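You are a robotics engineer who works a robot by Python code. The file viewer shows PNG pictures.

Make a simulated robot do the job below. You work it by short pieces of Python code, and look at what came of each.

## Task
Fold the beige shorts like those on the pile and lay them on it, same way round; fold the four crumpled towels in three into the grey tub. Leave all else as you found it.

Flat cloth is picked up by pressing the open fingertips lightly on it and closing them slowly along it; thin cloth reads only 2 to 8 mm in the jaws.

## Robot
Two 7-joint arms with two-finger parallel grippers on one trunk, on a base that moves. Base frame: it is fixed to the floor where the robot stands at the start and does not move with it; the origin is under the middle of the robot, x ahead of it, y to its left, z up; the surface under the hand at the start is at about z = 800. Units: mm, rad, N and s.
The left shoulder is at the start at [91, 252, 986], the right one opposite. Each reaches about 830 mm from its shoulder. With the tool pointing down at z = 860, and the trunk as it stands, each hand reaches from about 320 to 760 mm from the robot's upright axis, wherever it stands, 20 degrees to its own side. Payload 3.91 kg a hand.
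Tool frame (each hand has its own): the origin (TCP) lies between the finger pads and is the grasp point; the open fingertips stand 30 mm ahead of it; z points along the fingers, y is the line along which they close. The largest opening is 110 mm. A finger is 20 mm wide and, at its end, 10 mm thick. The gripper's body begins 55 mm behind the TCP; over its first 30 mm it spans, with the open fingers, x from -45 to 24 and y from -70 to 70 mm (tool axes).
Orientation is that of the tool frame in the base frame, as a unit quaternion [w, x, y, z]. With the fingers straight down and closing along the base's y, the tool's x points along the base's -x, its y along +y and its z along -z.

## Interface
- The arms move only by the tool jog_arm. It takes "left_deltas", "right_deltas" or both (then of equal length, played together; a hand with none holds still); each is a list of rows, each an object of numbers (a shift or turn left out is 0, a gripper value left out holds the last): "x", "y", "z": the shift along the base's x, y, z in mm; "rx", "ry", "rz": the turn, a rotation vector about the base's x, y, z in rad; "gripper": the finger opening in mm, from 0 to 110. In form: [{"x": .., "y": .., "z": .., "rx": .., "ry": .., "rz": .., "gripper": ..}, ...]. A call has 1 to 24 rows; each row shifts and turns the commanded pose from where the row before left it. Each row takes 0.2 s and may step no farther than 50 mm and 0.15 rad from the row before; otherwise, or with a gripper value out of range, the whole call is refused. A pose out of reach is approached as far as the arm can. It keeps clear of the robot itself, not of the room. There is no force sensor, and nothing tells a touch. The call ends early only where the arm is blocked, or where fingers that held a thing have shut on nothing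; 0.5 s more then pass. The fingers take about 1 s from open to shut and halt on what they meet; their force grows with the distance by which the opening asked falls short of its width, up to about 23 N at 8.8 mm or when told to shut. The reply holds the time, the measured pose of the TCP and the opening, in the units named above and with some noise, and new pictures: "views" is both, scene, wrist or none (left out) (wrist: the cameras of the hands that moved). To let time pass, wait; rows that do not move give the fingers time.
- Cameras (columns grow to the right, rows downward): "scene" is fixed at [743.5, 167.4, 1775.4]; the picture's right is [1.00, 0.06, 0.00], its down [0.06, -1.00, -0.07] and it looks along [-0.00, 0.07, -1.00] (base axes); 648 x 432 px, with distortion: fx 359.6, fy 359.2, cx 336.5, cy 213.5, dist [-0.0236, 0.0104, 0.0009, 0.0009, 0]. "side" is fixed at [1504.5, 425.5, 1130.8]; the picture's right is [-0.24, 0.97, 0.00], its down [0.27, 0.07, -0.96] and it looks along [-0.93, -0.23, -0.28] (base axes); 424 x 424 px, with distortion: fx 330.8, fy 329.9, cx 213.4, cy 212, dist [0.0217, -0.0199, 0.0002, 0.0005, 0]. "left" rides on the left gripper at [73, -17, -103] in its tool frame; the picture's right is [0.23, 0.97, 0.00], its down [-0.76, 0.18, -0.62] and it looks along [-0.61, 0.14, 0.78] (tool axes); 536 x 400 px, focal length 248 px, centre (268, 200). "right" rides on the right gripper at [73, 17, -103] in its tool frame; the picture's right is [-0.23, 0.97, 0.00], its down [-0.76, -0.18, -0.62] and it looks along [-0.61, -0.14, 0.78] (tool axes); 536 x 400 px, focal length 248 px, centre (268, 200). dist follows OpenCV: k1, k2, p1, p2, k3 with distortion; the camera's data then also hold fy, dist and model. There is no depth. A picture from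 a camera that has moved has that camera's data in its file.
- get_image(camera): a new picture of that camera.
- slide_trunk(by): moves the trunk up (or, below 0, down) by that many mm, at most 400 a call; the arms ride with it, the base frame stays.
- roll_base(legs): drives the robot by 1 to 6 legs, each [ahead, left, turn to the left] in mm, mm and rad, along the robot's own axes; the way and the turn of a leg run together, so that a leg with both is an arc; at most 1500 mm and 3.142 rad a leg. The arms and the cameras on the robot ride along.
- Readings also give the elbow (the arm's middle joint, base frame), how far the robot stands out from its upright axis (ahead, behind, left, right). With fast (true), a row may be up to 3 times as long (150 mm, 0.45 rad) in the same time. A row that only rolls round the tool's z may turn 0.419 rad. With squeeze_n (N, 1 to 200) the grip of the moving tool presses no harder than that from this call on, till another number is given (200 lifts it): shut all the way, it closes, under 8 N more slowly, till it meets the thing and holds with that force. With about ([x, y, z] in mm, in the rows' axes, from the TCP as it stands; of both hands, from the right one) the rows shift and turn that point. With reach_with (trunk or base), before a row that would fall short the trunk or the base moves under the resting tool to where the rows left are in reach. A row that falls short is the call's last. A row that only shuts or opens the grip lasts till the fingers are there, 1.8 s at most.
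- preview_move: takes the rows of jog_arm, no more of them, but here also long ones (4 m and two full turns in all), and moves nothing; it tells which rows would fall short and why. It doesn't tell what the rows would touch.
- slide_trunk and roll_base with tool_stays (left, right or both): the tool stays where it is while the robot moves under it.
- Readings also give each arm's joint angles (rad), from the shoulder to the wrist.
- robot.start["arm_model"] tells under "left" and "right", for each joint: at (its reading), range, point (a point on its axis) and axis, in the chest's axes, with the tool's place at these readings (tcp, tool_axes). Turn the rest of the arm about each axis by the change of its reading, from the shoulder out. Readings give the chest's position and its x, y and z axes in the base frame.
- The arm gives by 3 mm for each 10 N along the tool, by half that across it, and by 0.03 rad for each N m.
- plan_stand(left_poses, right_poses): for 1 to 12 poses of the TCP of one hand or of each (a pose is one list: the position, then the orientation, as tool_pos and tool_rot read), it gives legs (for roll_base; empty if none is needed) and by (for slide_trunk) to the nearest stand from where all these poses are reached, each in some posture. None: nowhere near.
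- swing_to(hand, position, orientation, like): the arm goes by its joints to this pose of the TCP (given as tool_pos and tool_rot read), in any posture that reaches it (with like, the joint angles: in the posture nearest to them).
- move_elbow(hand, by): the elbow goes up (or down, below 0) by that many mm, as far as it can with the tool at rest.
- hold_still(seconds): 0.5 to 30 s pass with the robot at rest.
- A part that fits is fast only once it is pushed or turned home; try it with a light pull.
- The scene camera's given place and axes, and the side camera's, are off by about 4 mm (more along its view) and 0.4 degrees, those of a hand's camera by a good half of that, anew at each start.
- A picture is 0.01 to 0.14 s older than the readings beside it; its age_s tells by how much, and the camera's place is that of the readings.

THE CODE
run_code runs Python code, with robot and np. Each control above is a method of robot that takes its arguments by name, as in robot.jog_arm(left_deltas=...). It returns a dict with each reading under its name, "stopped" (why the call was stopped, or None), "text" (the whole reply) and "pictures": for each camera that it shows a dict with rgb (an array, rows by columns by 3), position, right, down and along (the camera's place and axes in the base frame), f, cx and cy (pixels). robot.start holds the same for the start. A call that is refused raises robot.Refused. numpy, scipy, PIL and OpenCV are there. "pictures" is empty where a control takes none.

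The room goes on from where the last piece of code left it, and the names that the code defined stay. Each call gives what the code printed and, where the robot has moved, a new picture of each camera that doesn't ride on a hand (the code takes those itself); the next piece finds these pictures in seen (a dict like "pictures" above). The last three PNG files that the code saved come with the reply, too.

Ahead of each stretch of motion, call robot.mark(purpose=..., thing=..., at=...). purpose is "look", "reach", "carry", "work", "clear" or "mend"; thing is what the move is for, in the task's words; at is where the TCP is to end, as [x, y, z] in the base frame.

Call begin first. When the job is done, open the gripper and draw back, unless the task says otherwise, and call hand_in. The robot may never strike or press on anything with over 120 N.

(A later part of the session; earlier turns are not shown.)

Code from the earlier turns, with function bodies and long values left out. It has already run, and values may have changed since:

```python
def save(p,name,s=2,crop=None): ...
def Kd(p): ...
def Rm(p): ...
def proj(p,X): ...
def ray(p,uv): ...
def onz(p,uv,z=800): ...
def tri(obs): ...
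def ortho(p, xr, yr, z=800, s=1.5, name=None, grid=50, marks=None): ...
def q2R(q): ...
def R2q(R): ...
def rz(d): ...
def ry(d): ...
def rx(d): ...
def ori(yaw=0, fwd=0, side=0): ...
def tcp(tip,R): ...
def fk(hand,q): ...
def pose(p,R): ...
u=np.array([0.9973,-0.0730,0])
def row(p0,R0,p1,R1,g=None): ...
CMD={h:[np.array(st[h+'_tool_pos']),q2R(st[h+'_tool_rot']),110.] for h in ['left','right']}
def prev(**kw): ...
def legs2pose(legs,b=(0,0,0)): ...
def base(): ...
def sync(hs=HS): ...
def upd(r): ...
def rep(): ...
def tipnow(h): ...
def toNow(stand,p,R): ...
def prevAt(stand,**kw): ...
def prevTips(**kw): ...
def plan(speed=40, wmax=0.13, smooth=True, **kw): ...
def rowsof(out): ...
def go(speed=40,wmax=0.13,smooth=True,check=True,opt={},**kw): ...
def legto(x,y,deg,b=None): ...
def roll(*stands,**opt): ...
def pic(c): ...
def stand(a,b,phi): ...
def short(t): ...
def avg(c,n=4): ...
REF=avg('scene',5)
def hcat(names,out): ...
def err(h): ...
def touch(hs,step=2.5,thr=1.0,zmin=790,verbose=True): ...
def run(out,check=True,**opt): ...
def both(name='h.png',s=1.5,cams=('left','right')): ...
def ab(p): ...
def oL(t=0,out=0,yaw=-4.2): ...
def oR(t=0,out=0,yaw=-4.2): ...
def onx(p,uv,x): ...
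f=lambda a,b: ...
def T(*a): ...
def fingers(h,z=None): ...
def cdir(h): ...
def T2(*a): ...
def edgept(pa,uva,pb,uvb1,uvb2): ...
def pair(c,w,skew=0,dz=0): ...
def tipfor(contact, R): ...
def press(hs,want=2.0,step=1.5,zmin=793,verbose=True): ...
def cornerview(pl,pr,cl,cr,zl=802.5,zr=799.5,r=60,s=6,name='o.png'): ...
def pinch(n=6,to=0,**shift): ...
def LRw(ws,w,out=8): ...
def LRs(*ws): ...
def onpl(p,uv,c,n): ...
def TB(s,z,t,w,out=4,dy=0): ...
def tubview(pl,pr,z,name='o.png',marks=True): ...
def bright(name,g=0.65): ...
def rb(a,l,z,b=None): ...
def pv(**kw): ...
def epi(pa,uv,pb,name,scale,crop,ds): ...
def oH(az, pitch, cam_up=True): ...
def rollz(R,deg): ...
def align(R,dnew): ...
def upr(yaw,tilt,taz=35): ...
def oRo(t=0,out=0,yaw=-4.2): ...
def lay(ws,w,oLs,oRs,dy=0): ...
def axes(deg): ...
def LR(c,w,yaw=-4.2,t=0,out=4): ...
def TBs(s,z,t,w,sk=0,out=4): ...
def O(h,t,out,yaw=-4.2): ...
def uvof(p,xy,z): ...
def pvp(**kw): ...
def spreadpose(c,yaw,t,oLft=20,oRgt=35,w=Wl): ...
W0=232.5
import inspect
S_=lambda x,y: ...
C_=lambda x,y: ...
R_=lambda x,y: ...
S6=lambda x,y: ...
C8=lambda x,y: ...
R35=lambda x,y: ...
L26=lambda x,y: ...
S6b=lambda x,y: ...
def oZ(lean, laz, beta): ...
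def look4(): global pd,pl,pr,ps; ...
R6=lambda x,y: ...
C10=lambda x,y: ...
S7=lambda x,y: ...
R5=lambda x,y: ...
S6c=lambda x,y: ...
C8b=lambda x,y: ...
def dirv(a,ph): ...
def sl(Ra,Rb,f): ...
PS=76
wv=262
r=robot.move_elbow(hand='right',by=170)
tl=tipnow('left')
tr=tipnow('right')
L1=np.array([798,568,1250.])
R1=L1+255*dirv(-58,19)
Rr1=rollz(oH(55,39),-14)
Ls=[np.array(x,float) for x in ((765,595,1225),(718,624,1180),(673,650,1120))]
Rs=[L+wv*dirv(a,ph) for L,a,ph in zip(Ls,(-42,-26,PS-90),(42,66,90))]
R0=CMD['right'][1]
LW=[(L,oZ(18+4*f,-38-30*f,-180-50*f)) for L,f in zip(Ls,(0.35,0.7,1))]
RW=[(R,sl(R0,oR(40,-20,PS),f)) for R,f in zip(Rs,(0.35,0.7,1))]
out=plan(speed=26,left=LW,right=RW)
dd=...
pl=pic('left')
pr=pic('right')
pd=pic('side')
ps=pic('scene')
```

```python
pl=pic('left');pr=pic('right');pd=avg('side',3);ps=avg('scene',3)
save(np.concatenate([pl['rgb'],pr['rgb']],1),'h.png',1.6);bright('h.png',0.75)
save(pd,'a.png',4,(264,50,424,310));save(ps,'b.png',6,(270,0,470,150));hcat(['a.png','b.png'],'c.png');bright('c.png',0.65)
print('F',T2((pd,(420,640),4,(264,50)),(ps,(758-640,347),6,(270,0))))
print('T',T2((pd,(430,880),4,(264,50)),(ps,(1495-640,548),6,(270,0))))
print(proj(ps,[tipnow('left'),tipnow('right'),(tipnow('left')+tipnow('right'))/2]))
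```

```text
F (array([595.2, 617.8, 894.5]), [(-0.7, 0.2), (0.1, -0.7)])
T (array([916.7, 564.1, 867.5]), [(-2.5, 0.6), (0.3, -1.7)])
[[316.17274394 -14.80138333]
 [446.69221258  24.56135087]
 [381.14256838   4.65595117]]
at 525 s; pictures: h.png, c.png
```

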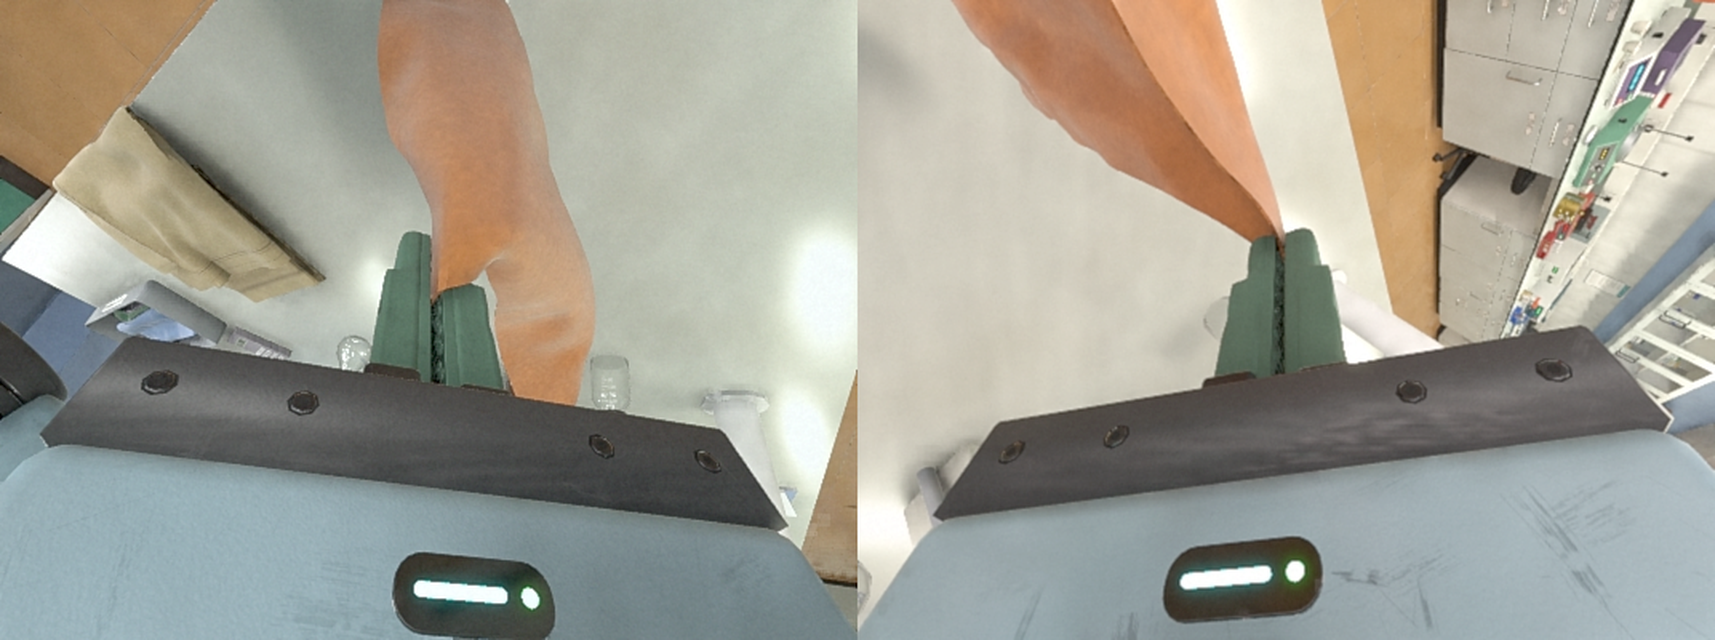

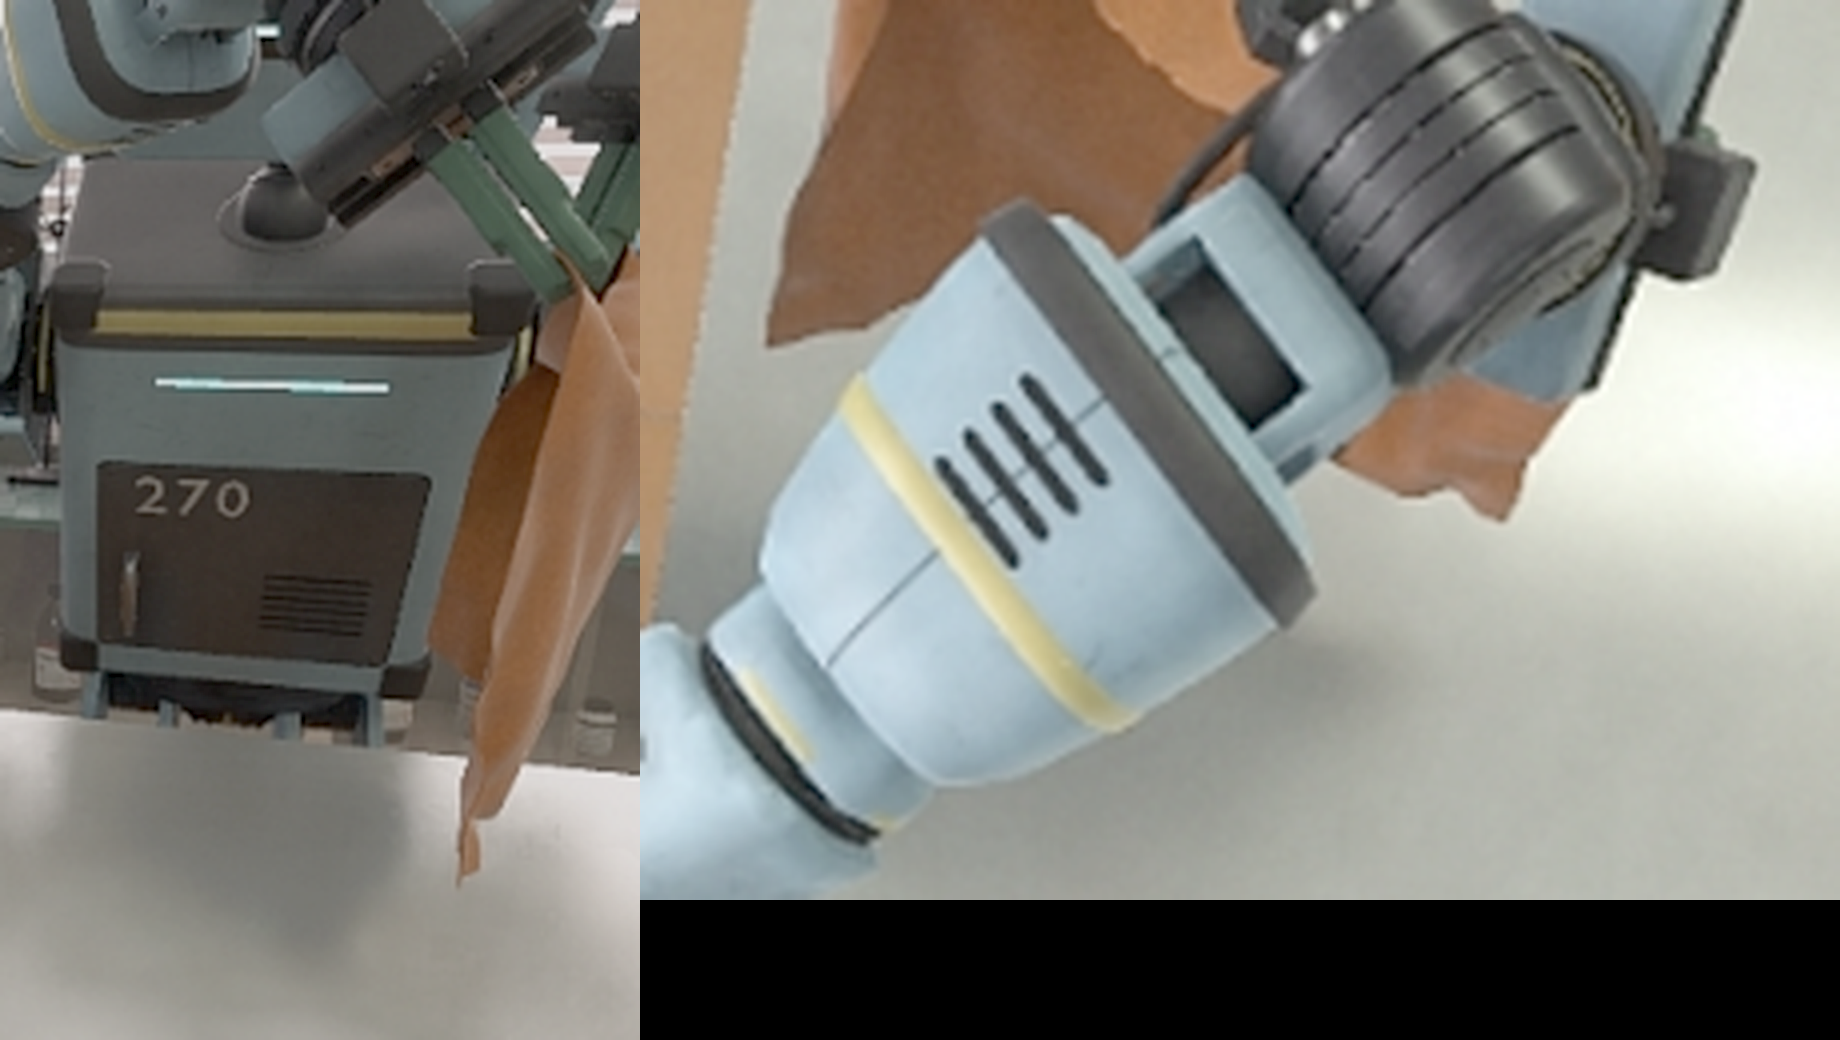

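```python
PS=80;u2,v2=axes(PS);CB2=np.array([766,458,0.]);wv=281
rows=[(168,1085,38,-20,21,-232),(150,1055,36,-20,20,-234),(110,1028,32,-18,18,-236),(8,928,18,-14,12,-238),(-80,848,5,-10,6,-238),(-112,820,0,-8,4,-238)]
LW=[];RW=[]
for i,(s_,z,t_,ou,lean,be) in enumerate(rows):
    c=CB2+u2*s_+[0,0,z];dz=8*(1-i/5)
    LW.append((c+v2*wv/2-[0,0,dz],oZ(lean,-68,be)));RW.append((c-v2*wv/2+[0,0,dz*0.3],oR(t_,ou,PS)))
print(np.round([w[0] for w in LW]),np.round([w[0] for w in RW]))
print(pv(speed=26,left=LW,right=RW))
print(pvp(left=LW),pvp(right=RW))
```

```text
[[ 657.  648. 1077.]
 [ 654.  630. 1049.]
 [ 647.  591. 1023.]
 [ 629.  490.  925.]
 [ 614.  404.  846.]
 [ 608.  372.  820.]] [[ 934.  599. 1087.]
 [ 930.  581. 1057.]
 [ 923.  542. 1029.]
 [ 906.  441.  929.]
 [ 890.  355.  848.]
 [ 885.  323.  820.]]
(17, 'every row is in reach')
every row is in reach every row is in reach
at 525 s; pictures: scene, side
```

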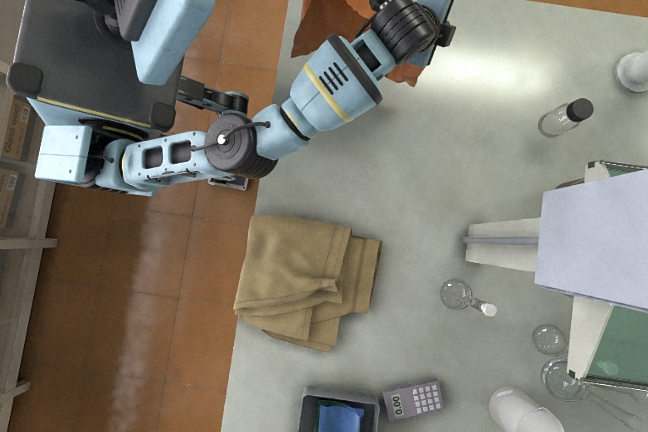

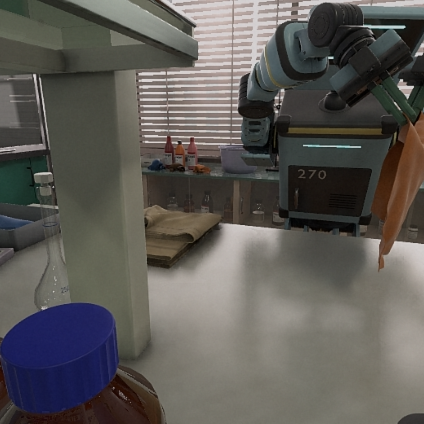

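```python
robot.mark(purpose='work',thing='orange towel (lay it flat on the bench)',at=[float(x) for x in tcp(*RW[-1])])
go(speed=26,left=LW,right=RW);rep()
pl=pic('left');pr=pic('right');pd=pic('side');ps=pic('scene')
save(np.concatenate([pl['rgb'],pr['rgb']],1),'h.png',1.6);bright('h.png',0.75)
save(pd,'a.png',3.5,(170,170,424,330));save(ps,'b.png',4.5,(250,20,470,210));hcat(['a.png','b.png'],'c.png');bright('c.png',0.65)
```

```text
left tip [608.5 372.  820.2] err [ 0.2 -0.2  0.2] [ 0.004 -0.004  0.002] gap 2.0 q [ 2.1  -0.13 -1.58  1.55 -1.65  1.52 -2.4 ] elb [626.1, 693.0, 1040.9]
right tip [884.3 323.4 820.2] err [-0.6  0.2  0.2] [-0.002  0.001 -0.   ] gap 2.0 q [ 2.27  0.33 -1.89  1.03 -1.42  1.3  -2.35] elb [587.0, 182.9, 1085.1]
base [211.4, 543.7, -0.07] chest [271.4, 538.7, 1064.6] t 528.9 stopped None
at 529 s; pictures: scene, side, h.png, c.png
```

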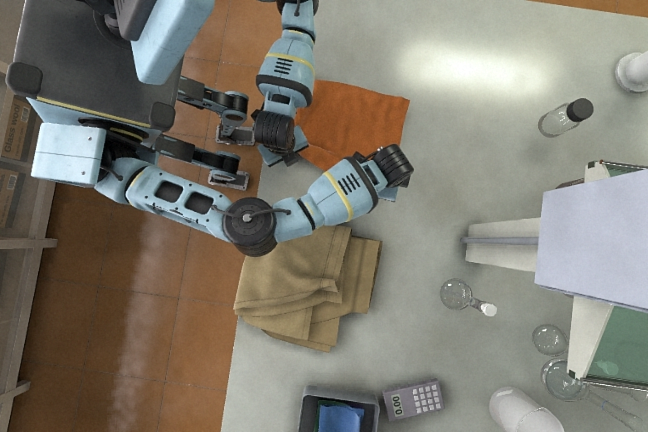

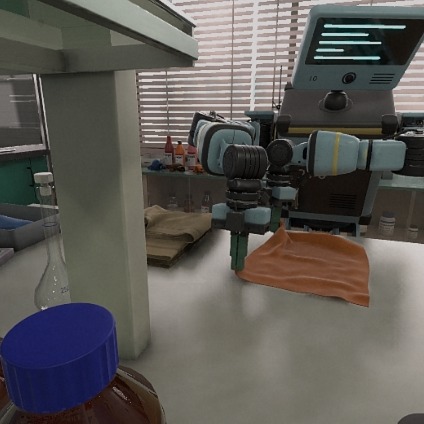

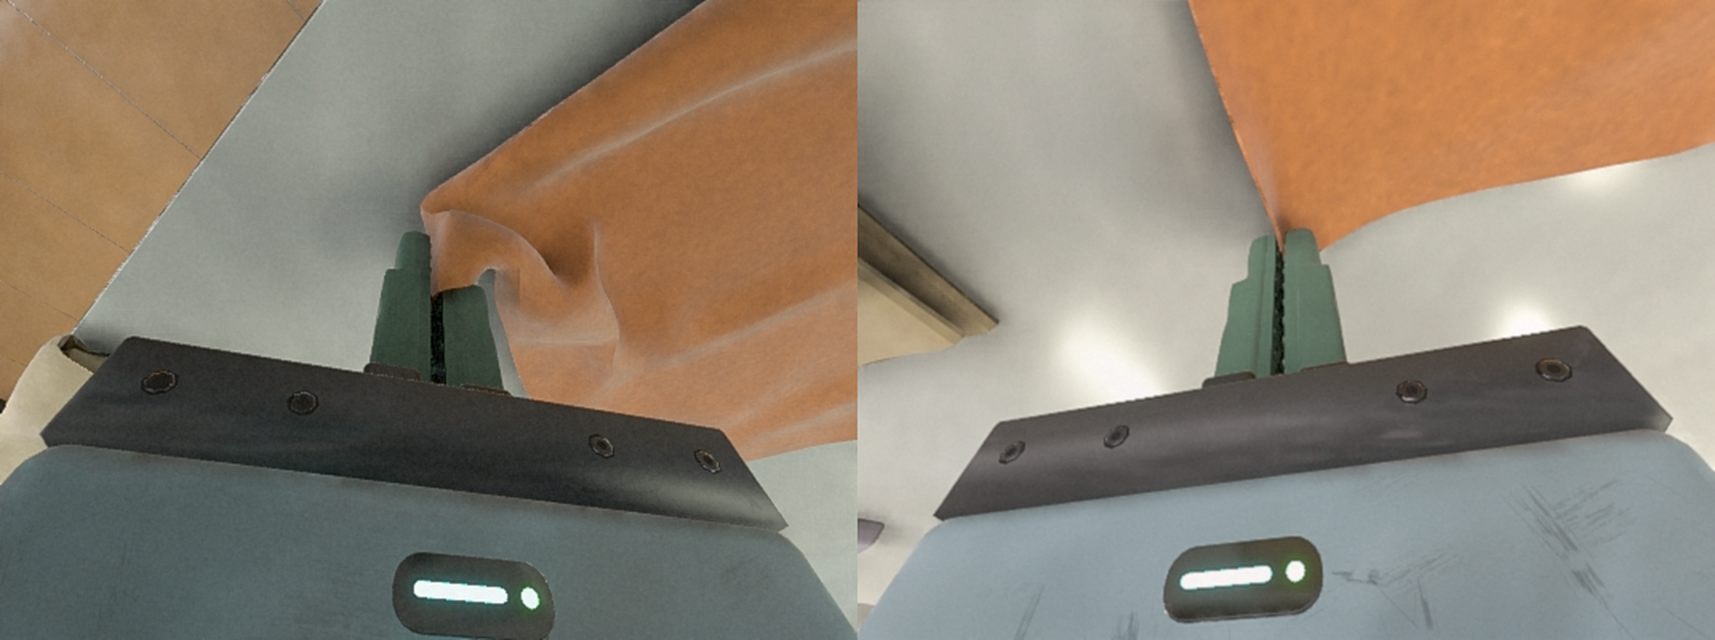

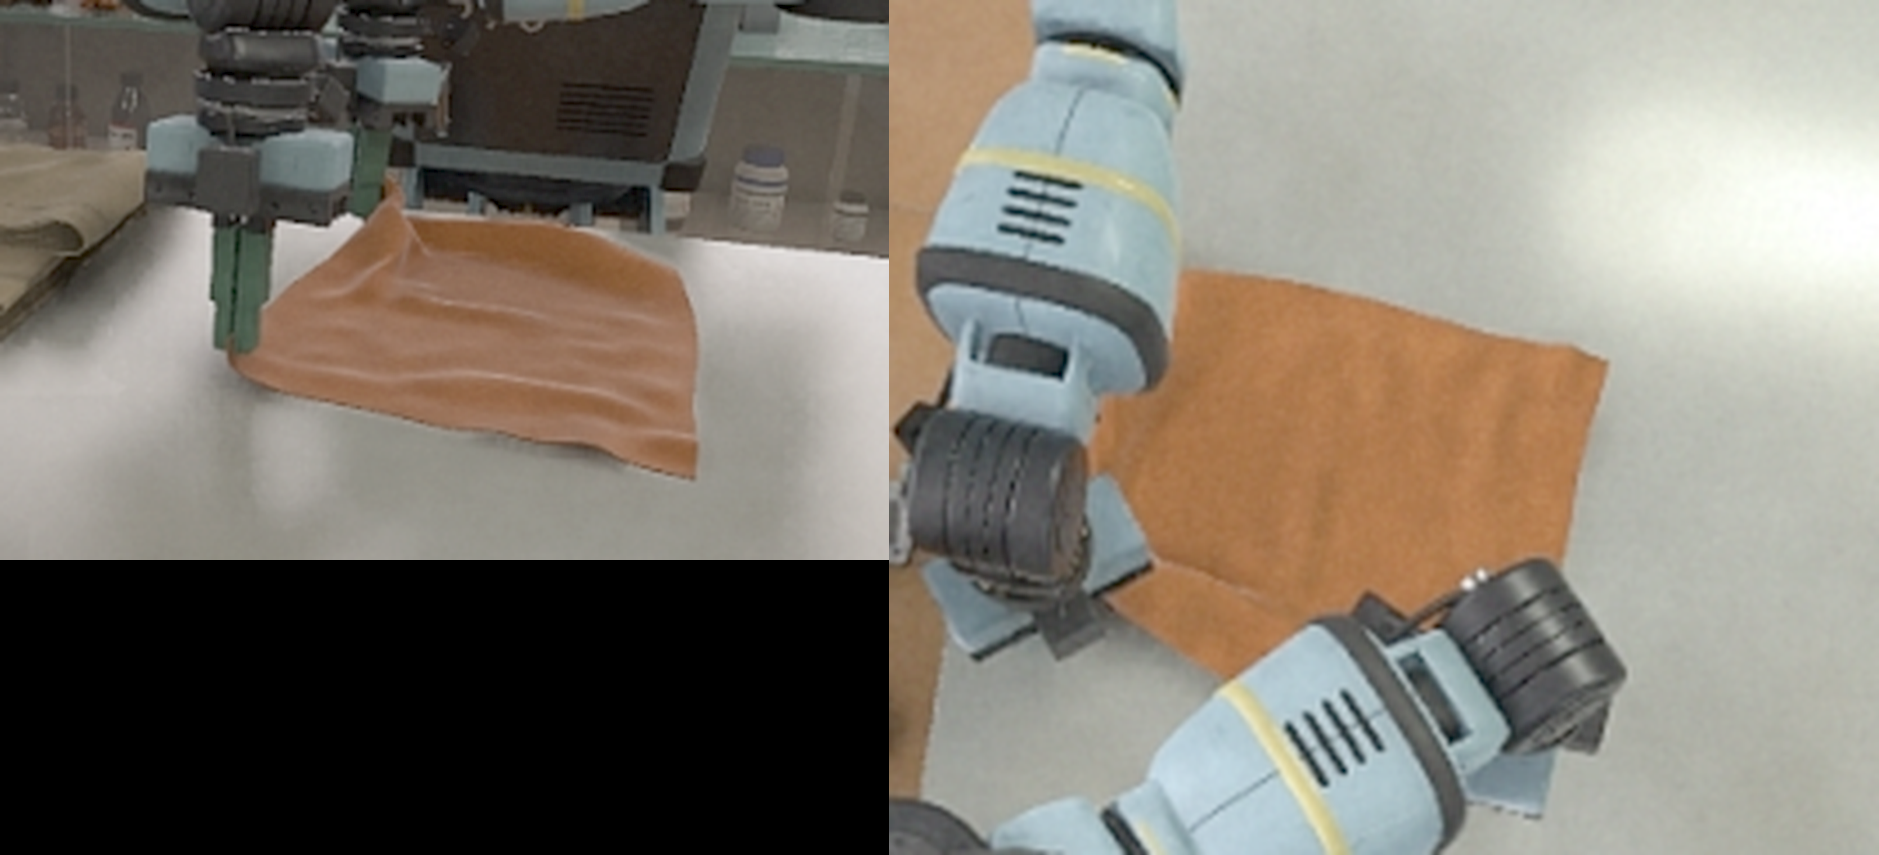

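```python
Tc=onz(ps,np.array([(1606-889)/4.5+250,362/4.5+20]),803)[0]+[8,0,0];print(Tc)
yw=-12;uu,vv=axes(yw)
hL=Tc-uu*116-vv*14;hR=Tc-uu*116-vv*256;hL[2]=hR[2]=900
tl=tipnow('left');tr=tipnow('right');RL=CMD['left'][1];RR=CMD['right'][1]
robot.mark(purpose='clear',thing='orange towel',at=[float(x) for x in CMD['left'][0]+[0,0,60]])
pL,_,_=CMD['left'];pR,_,_=CMD['right']
o1={'left':[(pL,RL,10),(pL+[-1,-1,2],RL,18),(pL+[-2,-2,14],RL,22)],'right':[(pR-u2*2,RR,10),(pR-u2*4+[0,0,2],RR,20),(pR-u2*6+[0,0,14],RR,26)]}
run(o1,False)
LW=[(tl+[-2,-2,60],oZ(4,-68,-228),26),((tl+hL)/2+[-20,30,60],oZ(6,-68,-170),34),(hL,oL(0,4,yw),38)]
RW=[(tr+[0,-6,60],oR(0,-8,76),30),((tr+hR)/2+[0,0,45],oR(0,-2,35),36),(hR,oR(0,4,yw),38)]
print(hL,hR,pv(left=LW,right=RW))
robot.mark(purpose='reach',thing='orange towel, long edges a third along',at=[float(x) for x in tcp(hR,oR(0,4,yw))])
go(left=LW,right=RW);rep()
pl=avg('left',2);pr=avg('right',2);pd=avg('side',3);ps=avg('scene',3)
save(np.concatenate([pl['rgb'],pr['rgb']],1),'h.png',1.6);bright('h.png',0.75)
save(pd,'a.png',3.5,(170,170,424,330));save(ps,'b.png',4.5,(250,20,470,210));hcat(['a.png','b.png'],'c.png');bright('c.png',0.65)
```

```text
[928.93069109 560.67560056 803.        ]
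[812.55480573 571.09929029 900.        ] [762.24017655 334.38757091 900.        ] (19, 'every row is in reach')
left tip [811.5 571.5 899.9] err [-0.8  0.5 -0.1] [-0.002  0.009  0.008] gap 38.0 q [ 2.19  0.3  -1.44  1.26 -1.51  1.67 -0.73] elb [637.0, 834.0, 1074.0]
right tip [762.4 334.6 900.4] err [0.2 0.1 0.4] [ 0.005 -0.     0.003] gap 38.0 q [ 2.53  0.58 -1.94  1.58 -1.2   1.36 -0.52] elb [535.0, 109.0, 1155.2]
base [211.4, 543.6, -0.07] chest [271.5, 538.5, 1064.3] t 534.4 stopped None
at 534 s; pictures: scene, side, h.png, c.png
```

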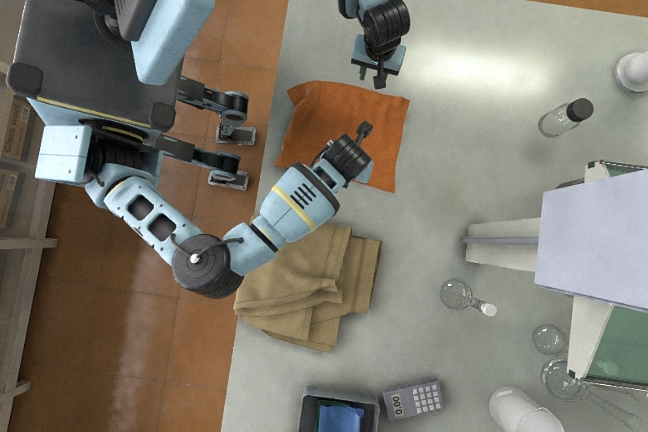

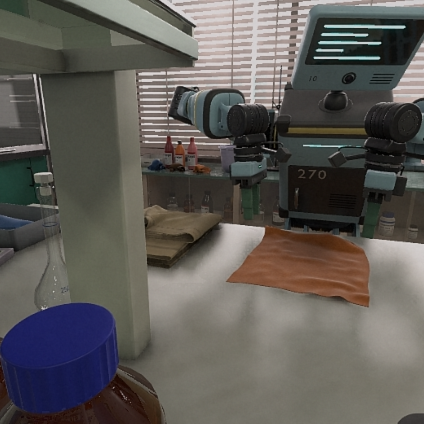

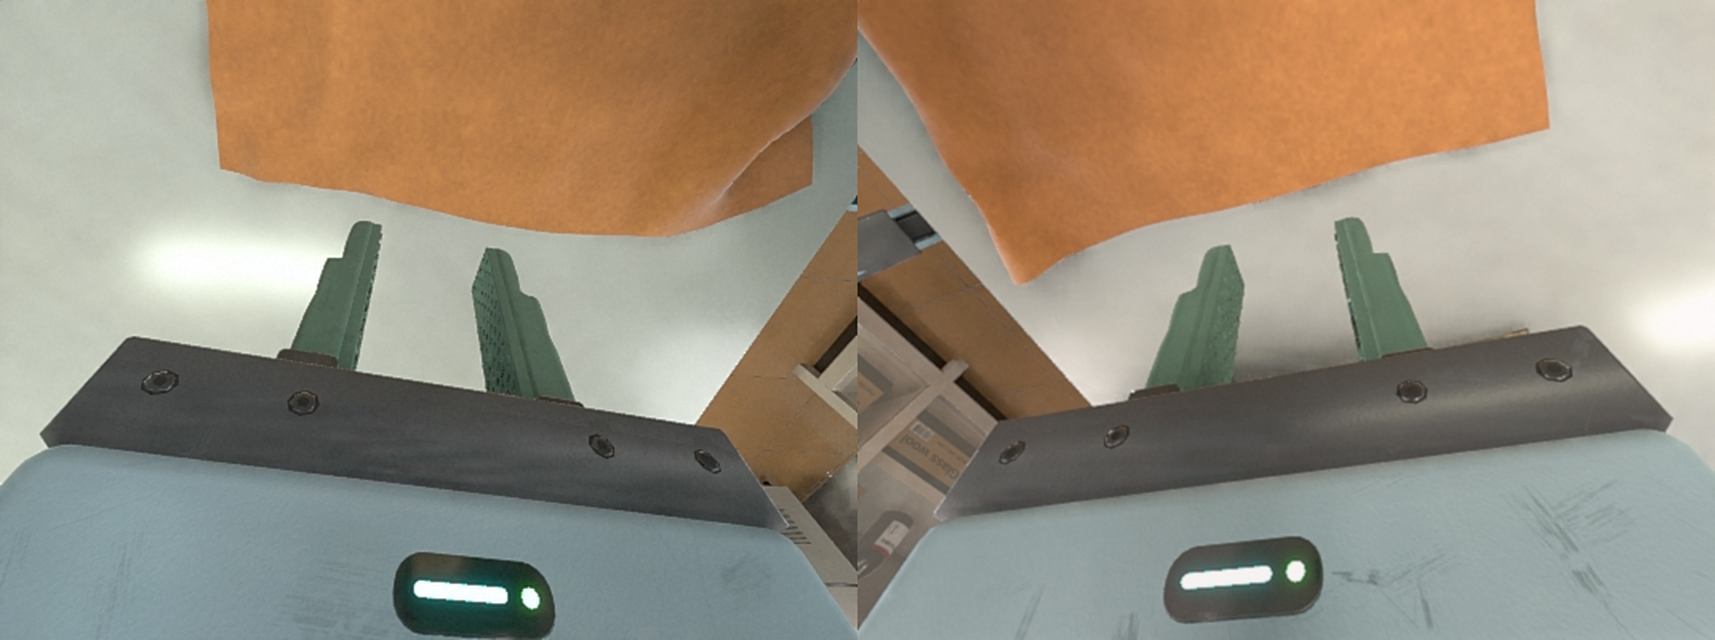

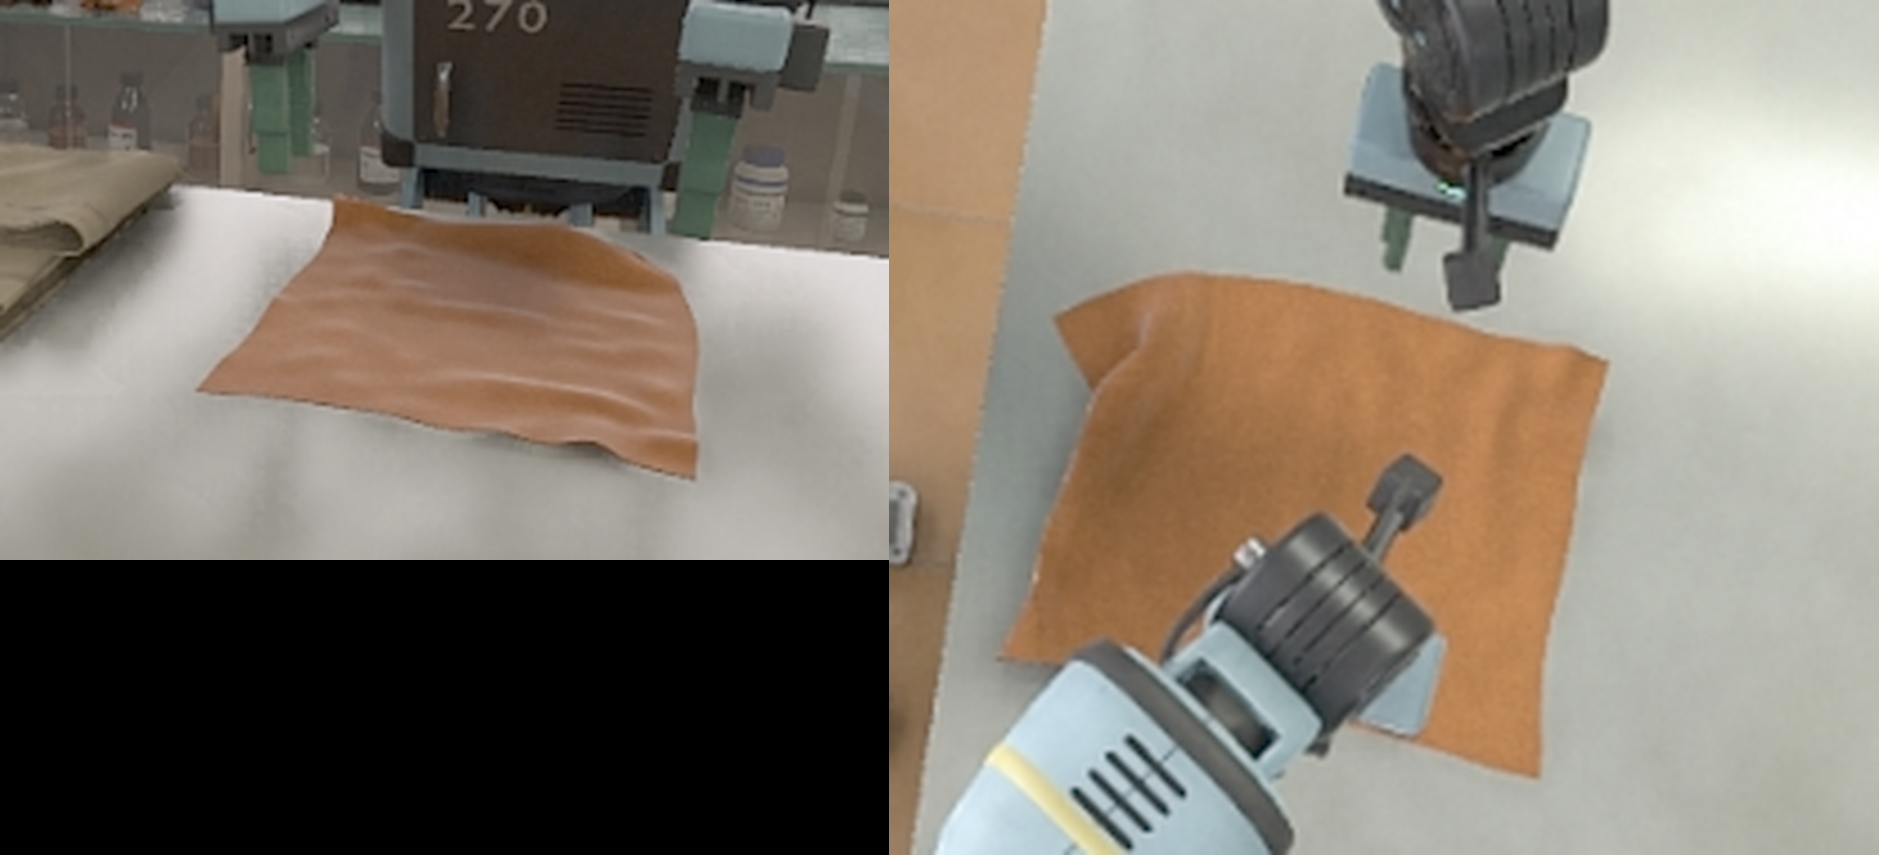

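```python
Lp=lambda x,y:onz(pl,np.array([x,y])/1.6,803)[0];Rp=lambda x,y:onz(pr,np.array([x-857.6,y])/1.6,803)[0]
Tl=Lp(220,168);eL=[Lp(*q) for q in ((262,181),(350,191),(400,201),(470,216),(540,230),(660,237),(812,184))]
Nr=Rp(1549,128);eR=[Rp(*q) for q in ((1440,152),(1340,180),(1250,203),(1150,226),(1018,283))]
print(Tl,np.round(eL),[round(np.linalg.norm(e-Tl)) for e in eL]);print(Nr,np.round(eR),[round(np.linalg.norm(e-Nr)) for e in eR]);print(np.linalg.norm(Tl-Nr))
def along(P,s):
    P=np.array(P);L=np.r_[0,np.cumsum(np.linalg.norm(np.diff(P,axis=0),axis=1))];return np.array([np.interp(s,L,P[:,k]) for k in range(3)])
aL=along([Tl]+eL,115);aR=along([Nr]+eR,116);print(aL,aR,np.linalg.norm(aL-aR),np.degrees(np.arctan2(*(aL-aR)[[1,0]]))-90,'W0',W0)
```

```text
[927.54157736 563.83143844 803.        ] [[906. 571. 803.]
 [856. 575. 803.]
 [827. 581. 803.]
 [784. 589. 803.]
 [739. 597. 803.]
 [661. 601. 803.]
 [582. 566. 803.]] [23, 73, 102, 146, 191, 269, 346]
[900.86768437 302.74115952 803.        ] [[846. 315. 803.]
 [790. 324. 803.]
 [737. 334. 803.]
 [673. 347. 803.]
 [566. 352. 803.]] [57, 113, 167, 232, 338]
262.44929093570585
[814.48529754 582.97766569 803.        ] [787.00992793 324.67332961 803.        ] 259.76147900310684 -6.0716196335148425 W0 232.5
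at 534 s; pictures: none, as the robot has not moved
```

```python
aL=along([Tl]+eL,113.5);yw=-9;uu,vv=axes(yw)
gL=aL-vv*13.5;gR=aR+vv*13.5;gL[2]=800.8;gR[2]=799.0
robot.mark(purpose='reach',thing='orange towel, long edges a third along',at=[float(x) for x in tcp(gR,oR(0,4,yw))])
go(left=[(gL+[0,0,22],oL(0,4,yw),38),(gL,oL(0,4,yw),38)],right=[(gR+[0,0,22],oR(0,4,yw),38),(gR,oR(0,4,yw),38)],speed=25,check=False)
press(('left','right'))
pl=pic('left');pr=pic('right');save(np.concatenate([pl['rgb'],pr['rgb']],1),'a.png',1.6);bright('a.png',0.75)
pinch(n=7,left=[0,0,0],right=[0,0,0]);rep()
pl=pic('left');pr=pic('right');save(np.concatenate([pl['rgb'],pr['rgb']],1),'h.png',1.6);bright('h.png',0.75)
print(np.linalg.norm(tipnow('left')-tipnow('right')))
```

```text
{'left': (800.8, 2.2), 'right': (799.0, 1.9)}
left tip [813.1 569.  803. ] err [-0.8 -0.4  2.2] [0.002 0.    0.008] gap 2.4 q [ 2.06  0.3  -1.54  1.27 -1.6   1.5  -0.68] elb [636.1, 834.1, 1030.0]
right tip [788.6 338.6 800.9] err [-0.6  0.5  1.9] [ 0.004 -0.003 -0.   ] gap 2.4 q [ 2.35  0.5  -2.    1.46 -1.3   1.21 -0.62] elb [560.9, 129.0, 1104.9]
base [211.4, 543.6, -0.07] chest [271.1, 538.5, 1065.6] t 538.9 stopped None
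232.67054025536535
at 539 s; pictures: scene, side, a.png, h.png
```

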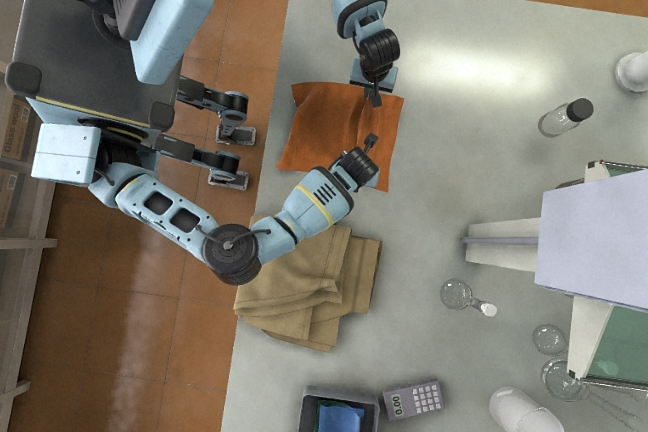

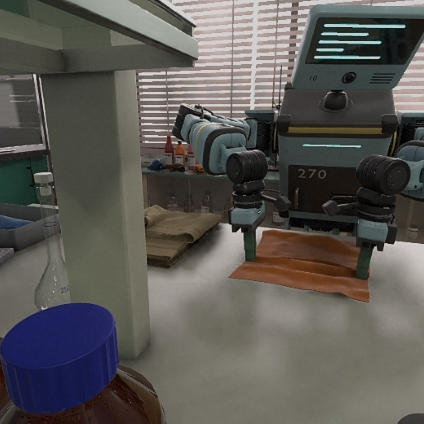

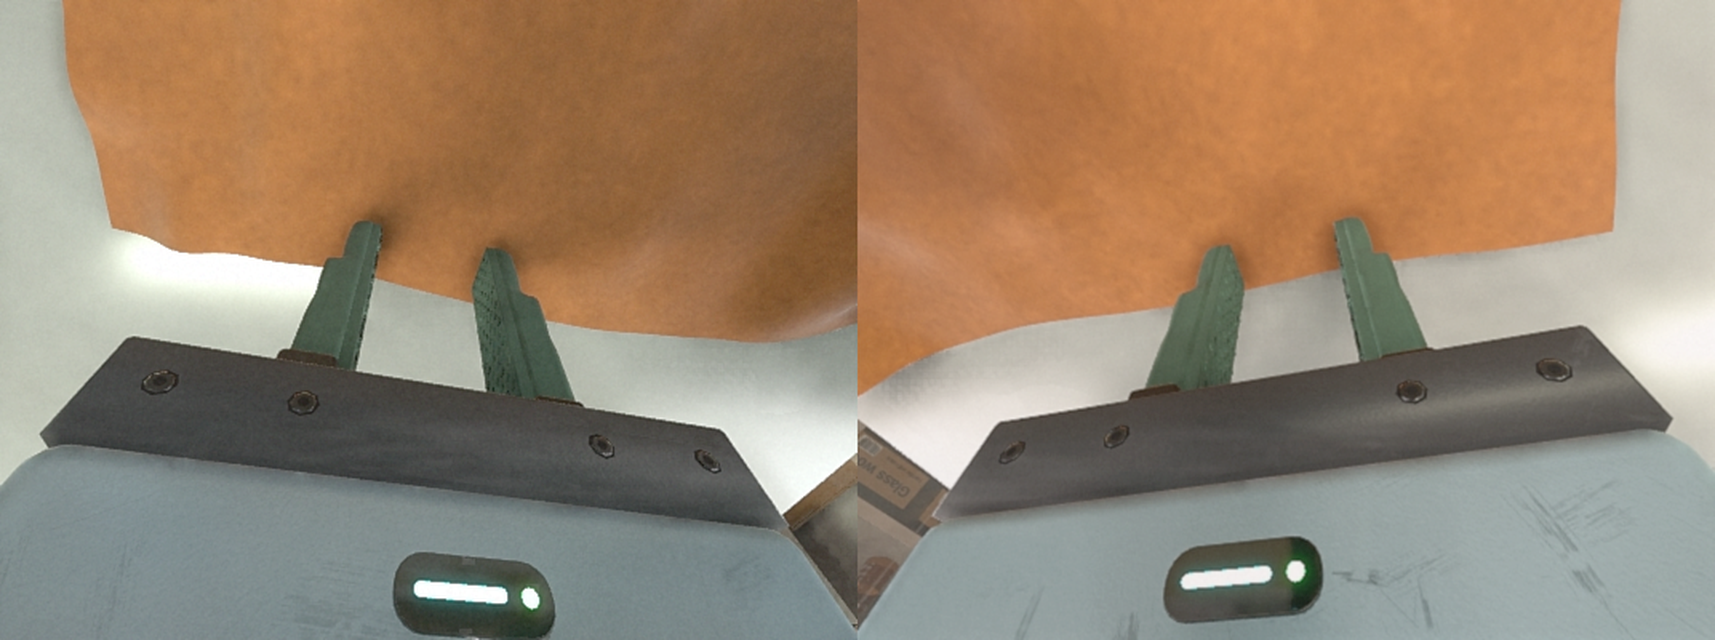

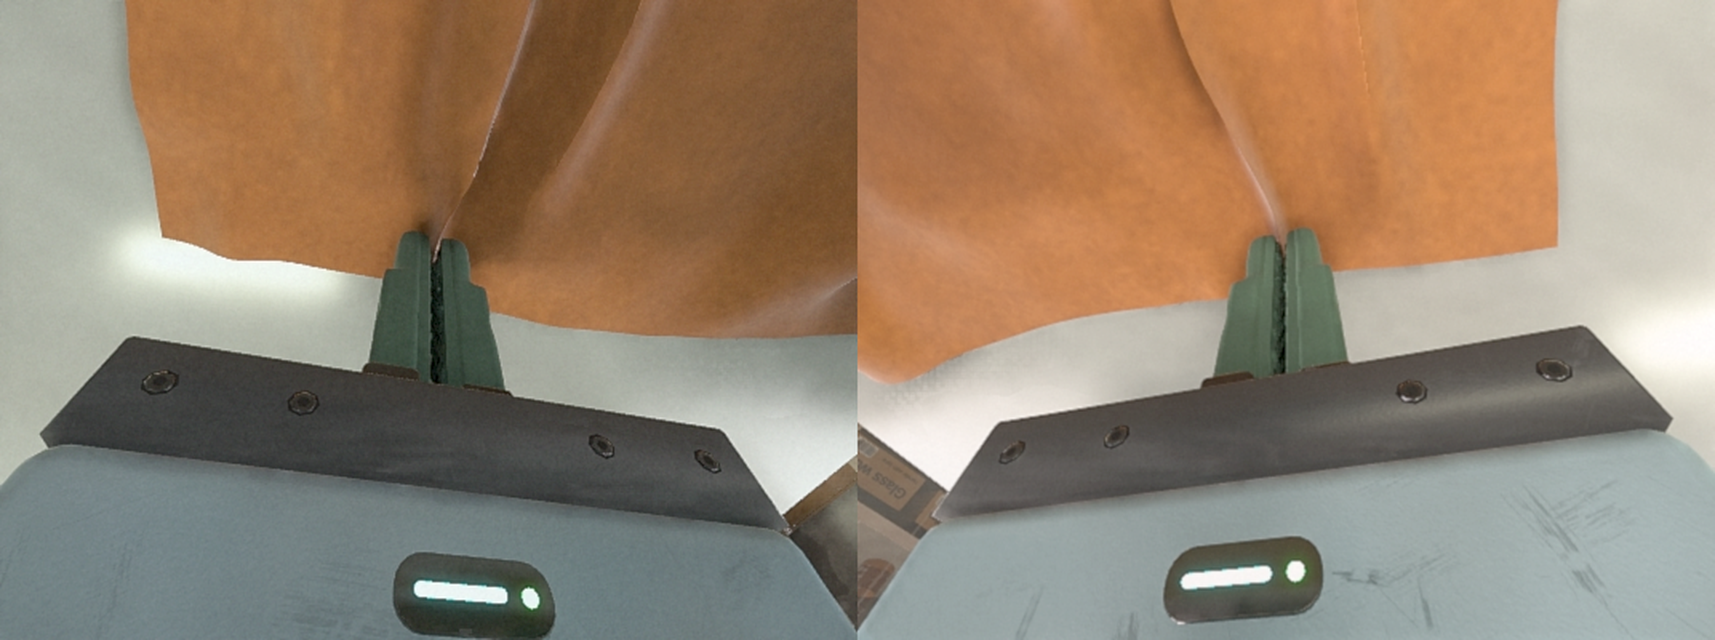

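```python
c0=(tipnow('left')+tipnow('right'))/2
W=LRs((c0+[-3,2,40],W0,-6.5,0,4),([785,475,980],W0,-5,6,5),([782,490,1140],W0,-4.2,15,6))
print(pv(speed=30,**W))
robot.mark(purpose='work',thing='orange towel (first fold, lifted)',at=[float(x) for x in tcp(*W['right'][-1])])
go(speed=[14,28,30],**W);rep()
pl=pic('left');pr=pic('right');pd=pic('side');ps=pic('scene')
save(np.concatenate([pl['rgb'],pr['rgb']],1),'h.png',1.6);bright('h.png',0.75)
save(pd,'a.png',4,(200,40,424,290));save(ps,'b.png',4.5,(250,0,470,210));hcat(['a.png','b.png'],'c.png');bright('c.png',0.65)
```

```text
(12, 'every row is in reach')
left tip [ 789.8  606.1 1140.1] err [-0.5  0.2  0.2] [-0.     0.005  0.004] gap 2.4 q [ 2.57  0.37 -1.28  1.3  -1.44  1.86 -0.58] elb [601.2, 861.0, 1193.8]
right tip [ 773.4  374.3 1140.4] err [-0.1  0.2  0.4] [0.002 0.001 0.003] gap 2.4 q [ 2.78  0.45 -1.63  1.34 -1.2   1.67 -0.66] elb [515.1, 151.0, 1236.9]
base [211.4, 543.6, -0.07] chest [271.7, 538.6, 1064.4] t 542.2 stopped None
at 542 s; pictures: scene, side, h.png, c.png
```

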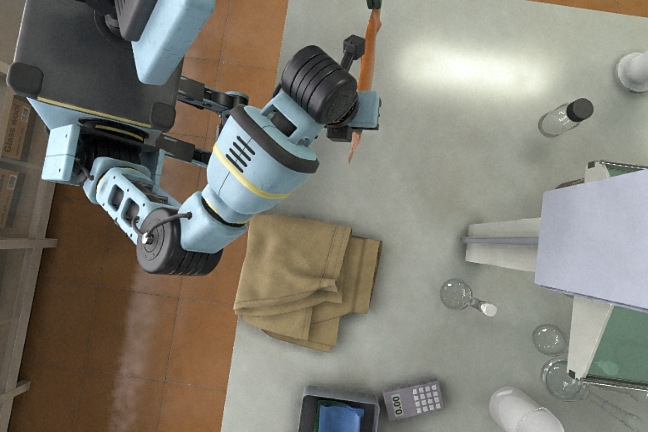

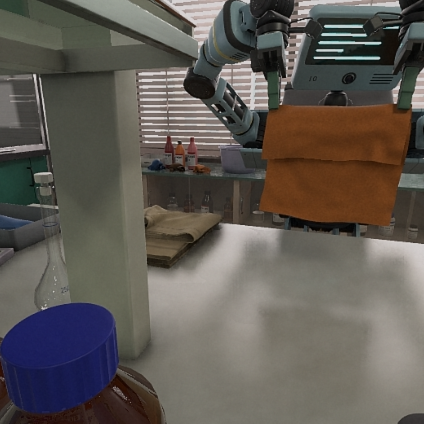

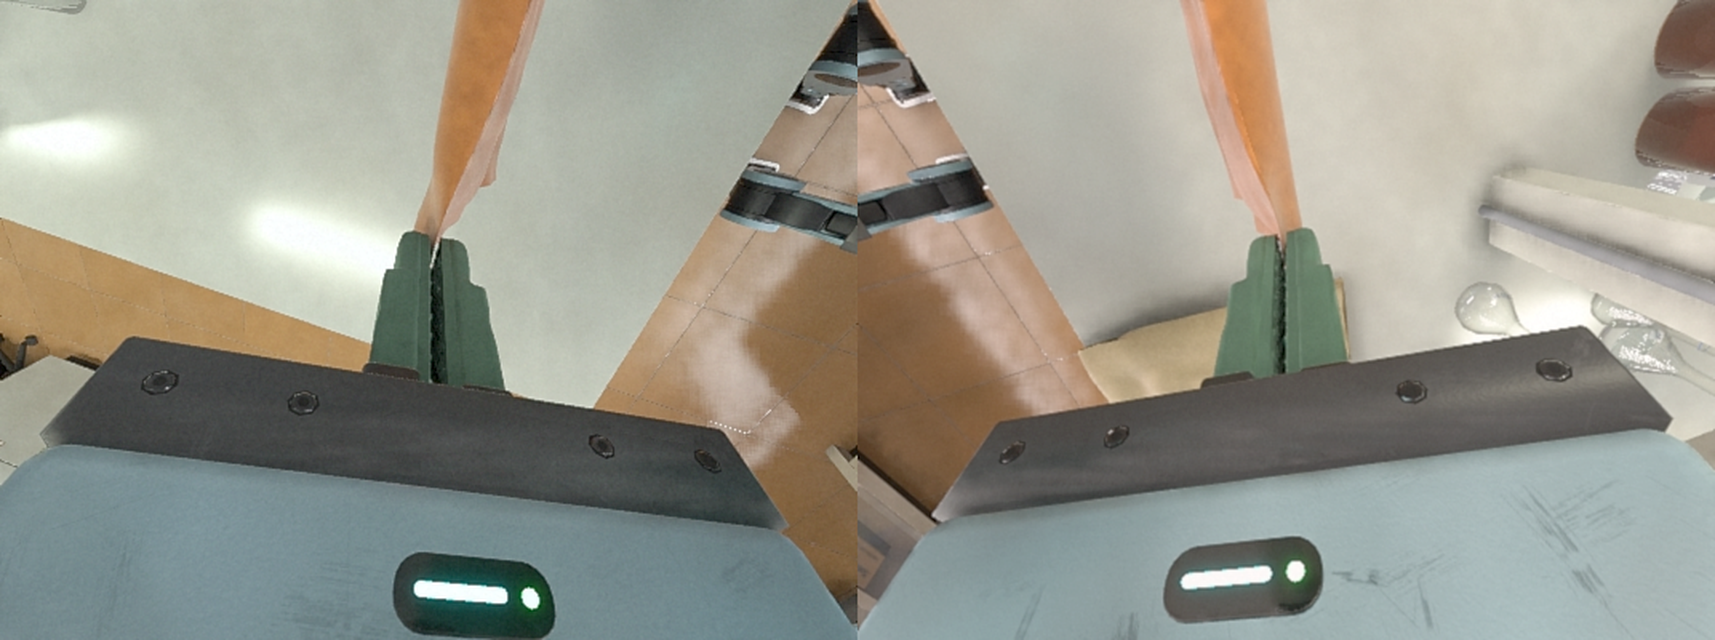

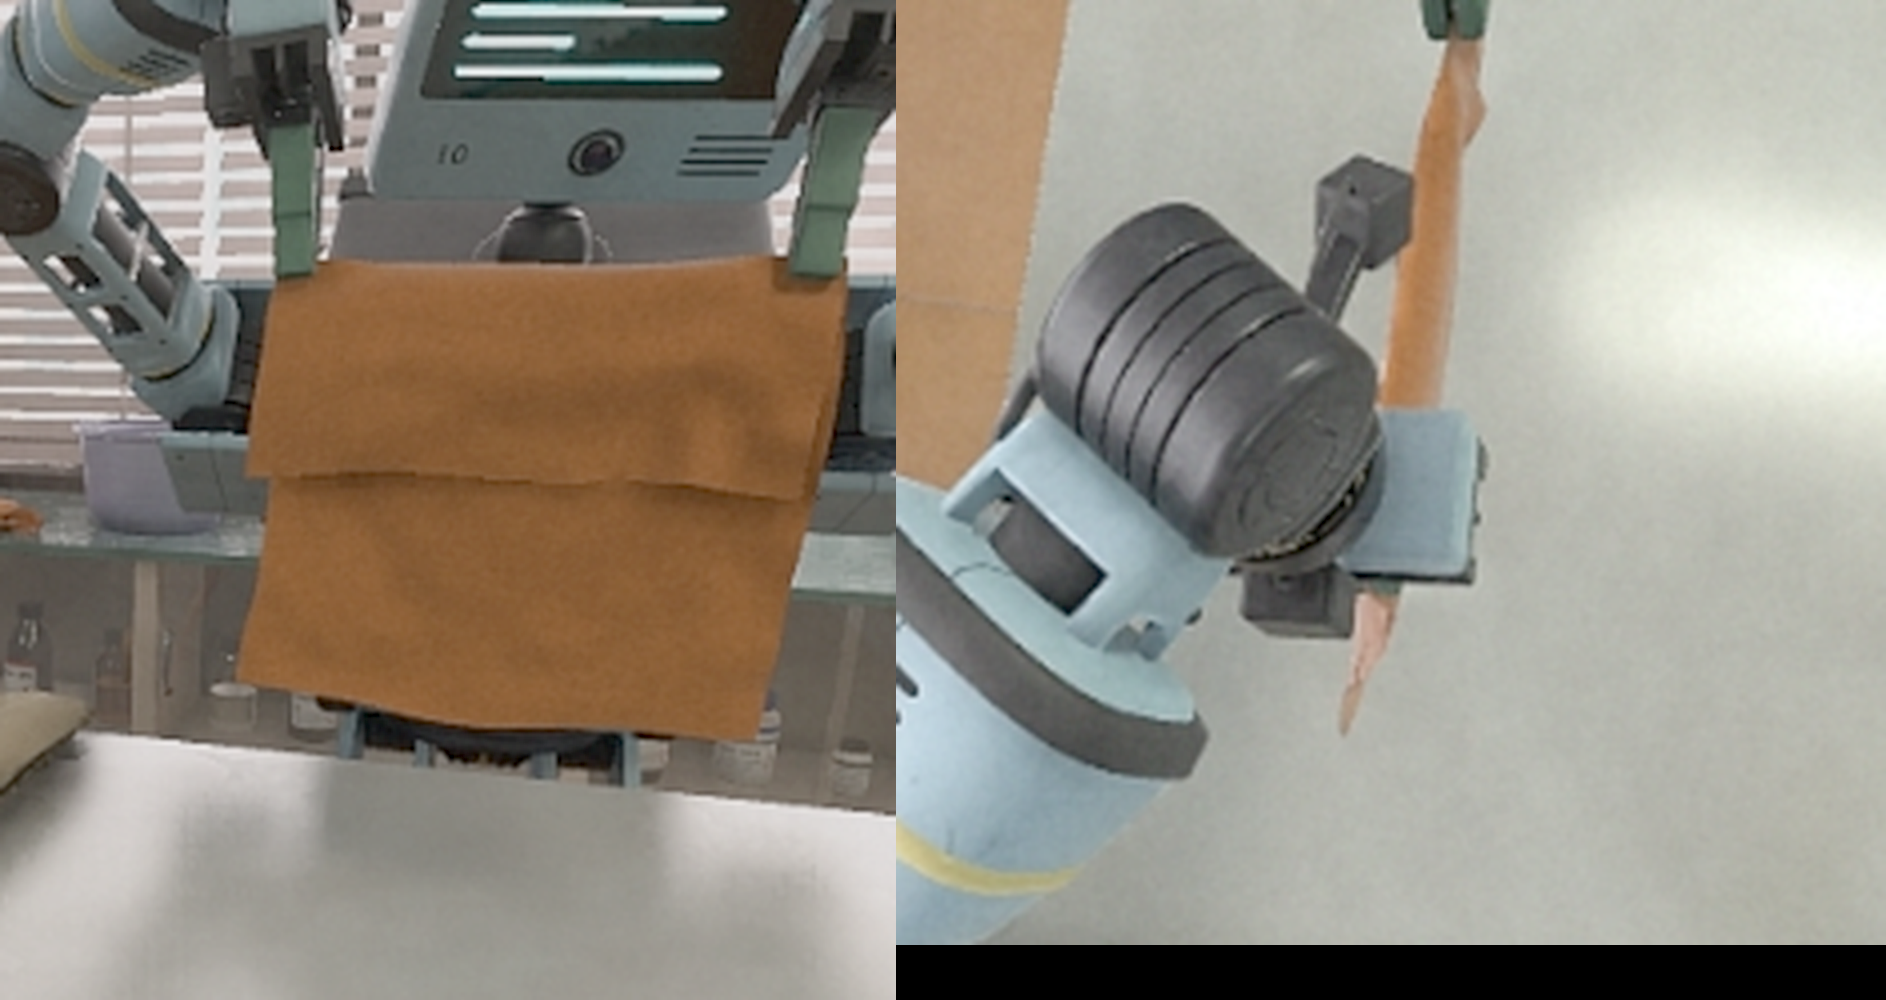

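```python
cN=(tipnow('left')+tipnow('right'))/2
for q in ((237,680),(500,728),(757,738),(247,475),(800,500)):
    print(onpl(pd,np.array(q)/4+[200,40],cN+u*3,u).round(1))
S=838;H=222
Wt=LRs(TB(63,S+H+24,6,W0),TB(60,S+H,4,W0),TB(35,S+H-22,2,W0),TB(-62,S+H-110,0,W0),TB(-30,S+88,-6,W0),TB(16,S+49,-14,W0),TB(43,S+19,-20,W0))
print(prevAt((224,-345,-4.2),**Wt))
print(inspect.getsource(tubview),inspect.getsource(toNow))
```

```text
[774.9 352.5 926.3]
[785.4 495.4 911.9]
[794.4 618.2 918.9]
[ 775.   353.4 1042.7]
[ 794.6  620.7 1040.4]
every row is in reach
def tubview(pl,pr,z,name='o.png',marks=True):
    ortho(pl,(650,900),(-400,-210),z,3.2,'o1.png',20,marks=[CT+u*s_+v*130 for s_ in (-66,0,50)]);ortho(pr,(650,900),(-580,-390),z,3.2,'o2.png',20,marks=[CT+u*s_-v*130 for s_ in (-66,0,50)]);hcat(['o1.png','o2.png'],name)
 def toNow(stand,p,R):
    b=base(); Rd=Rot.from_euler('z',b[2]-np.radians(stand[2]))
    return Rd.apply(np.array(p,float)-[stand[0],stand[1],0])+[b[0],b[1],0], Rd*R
at 544 s; pictures: scene, side
```

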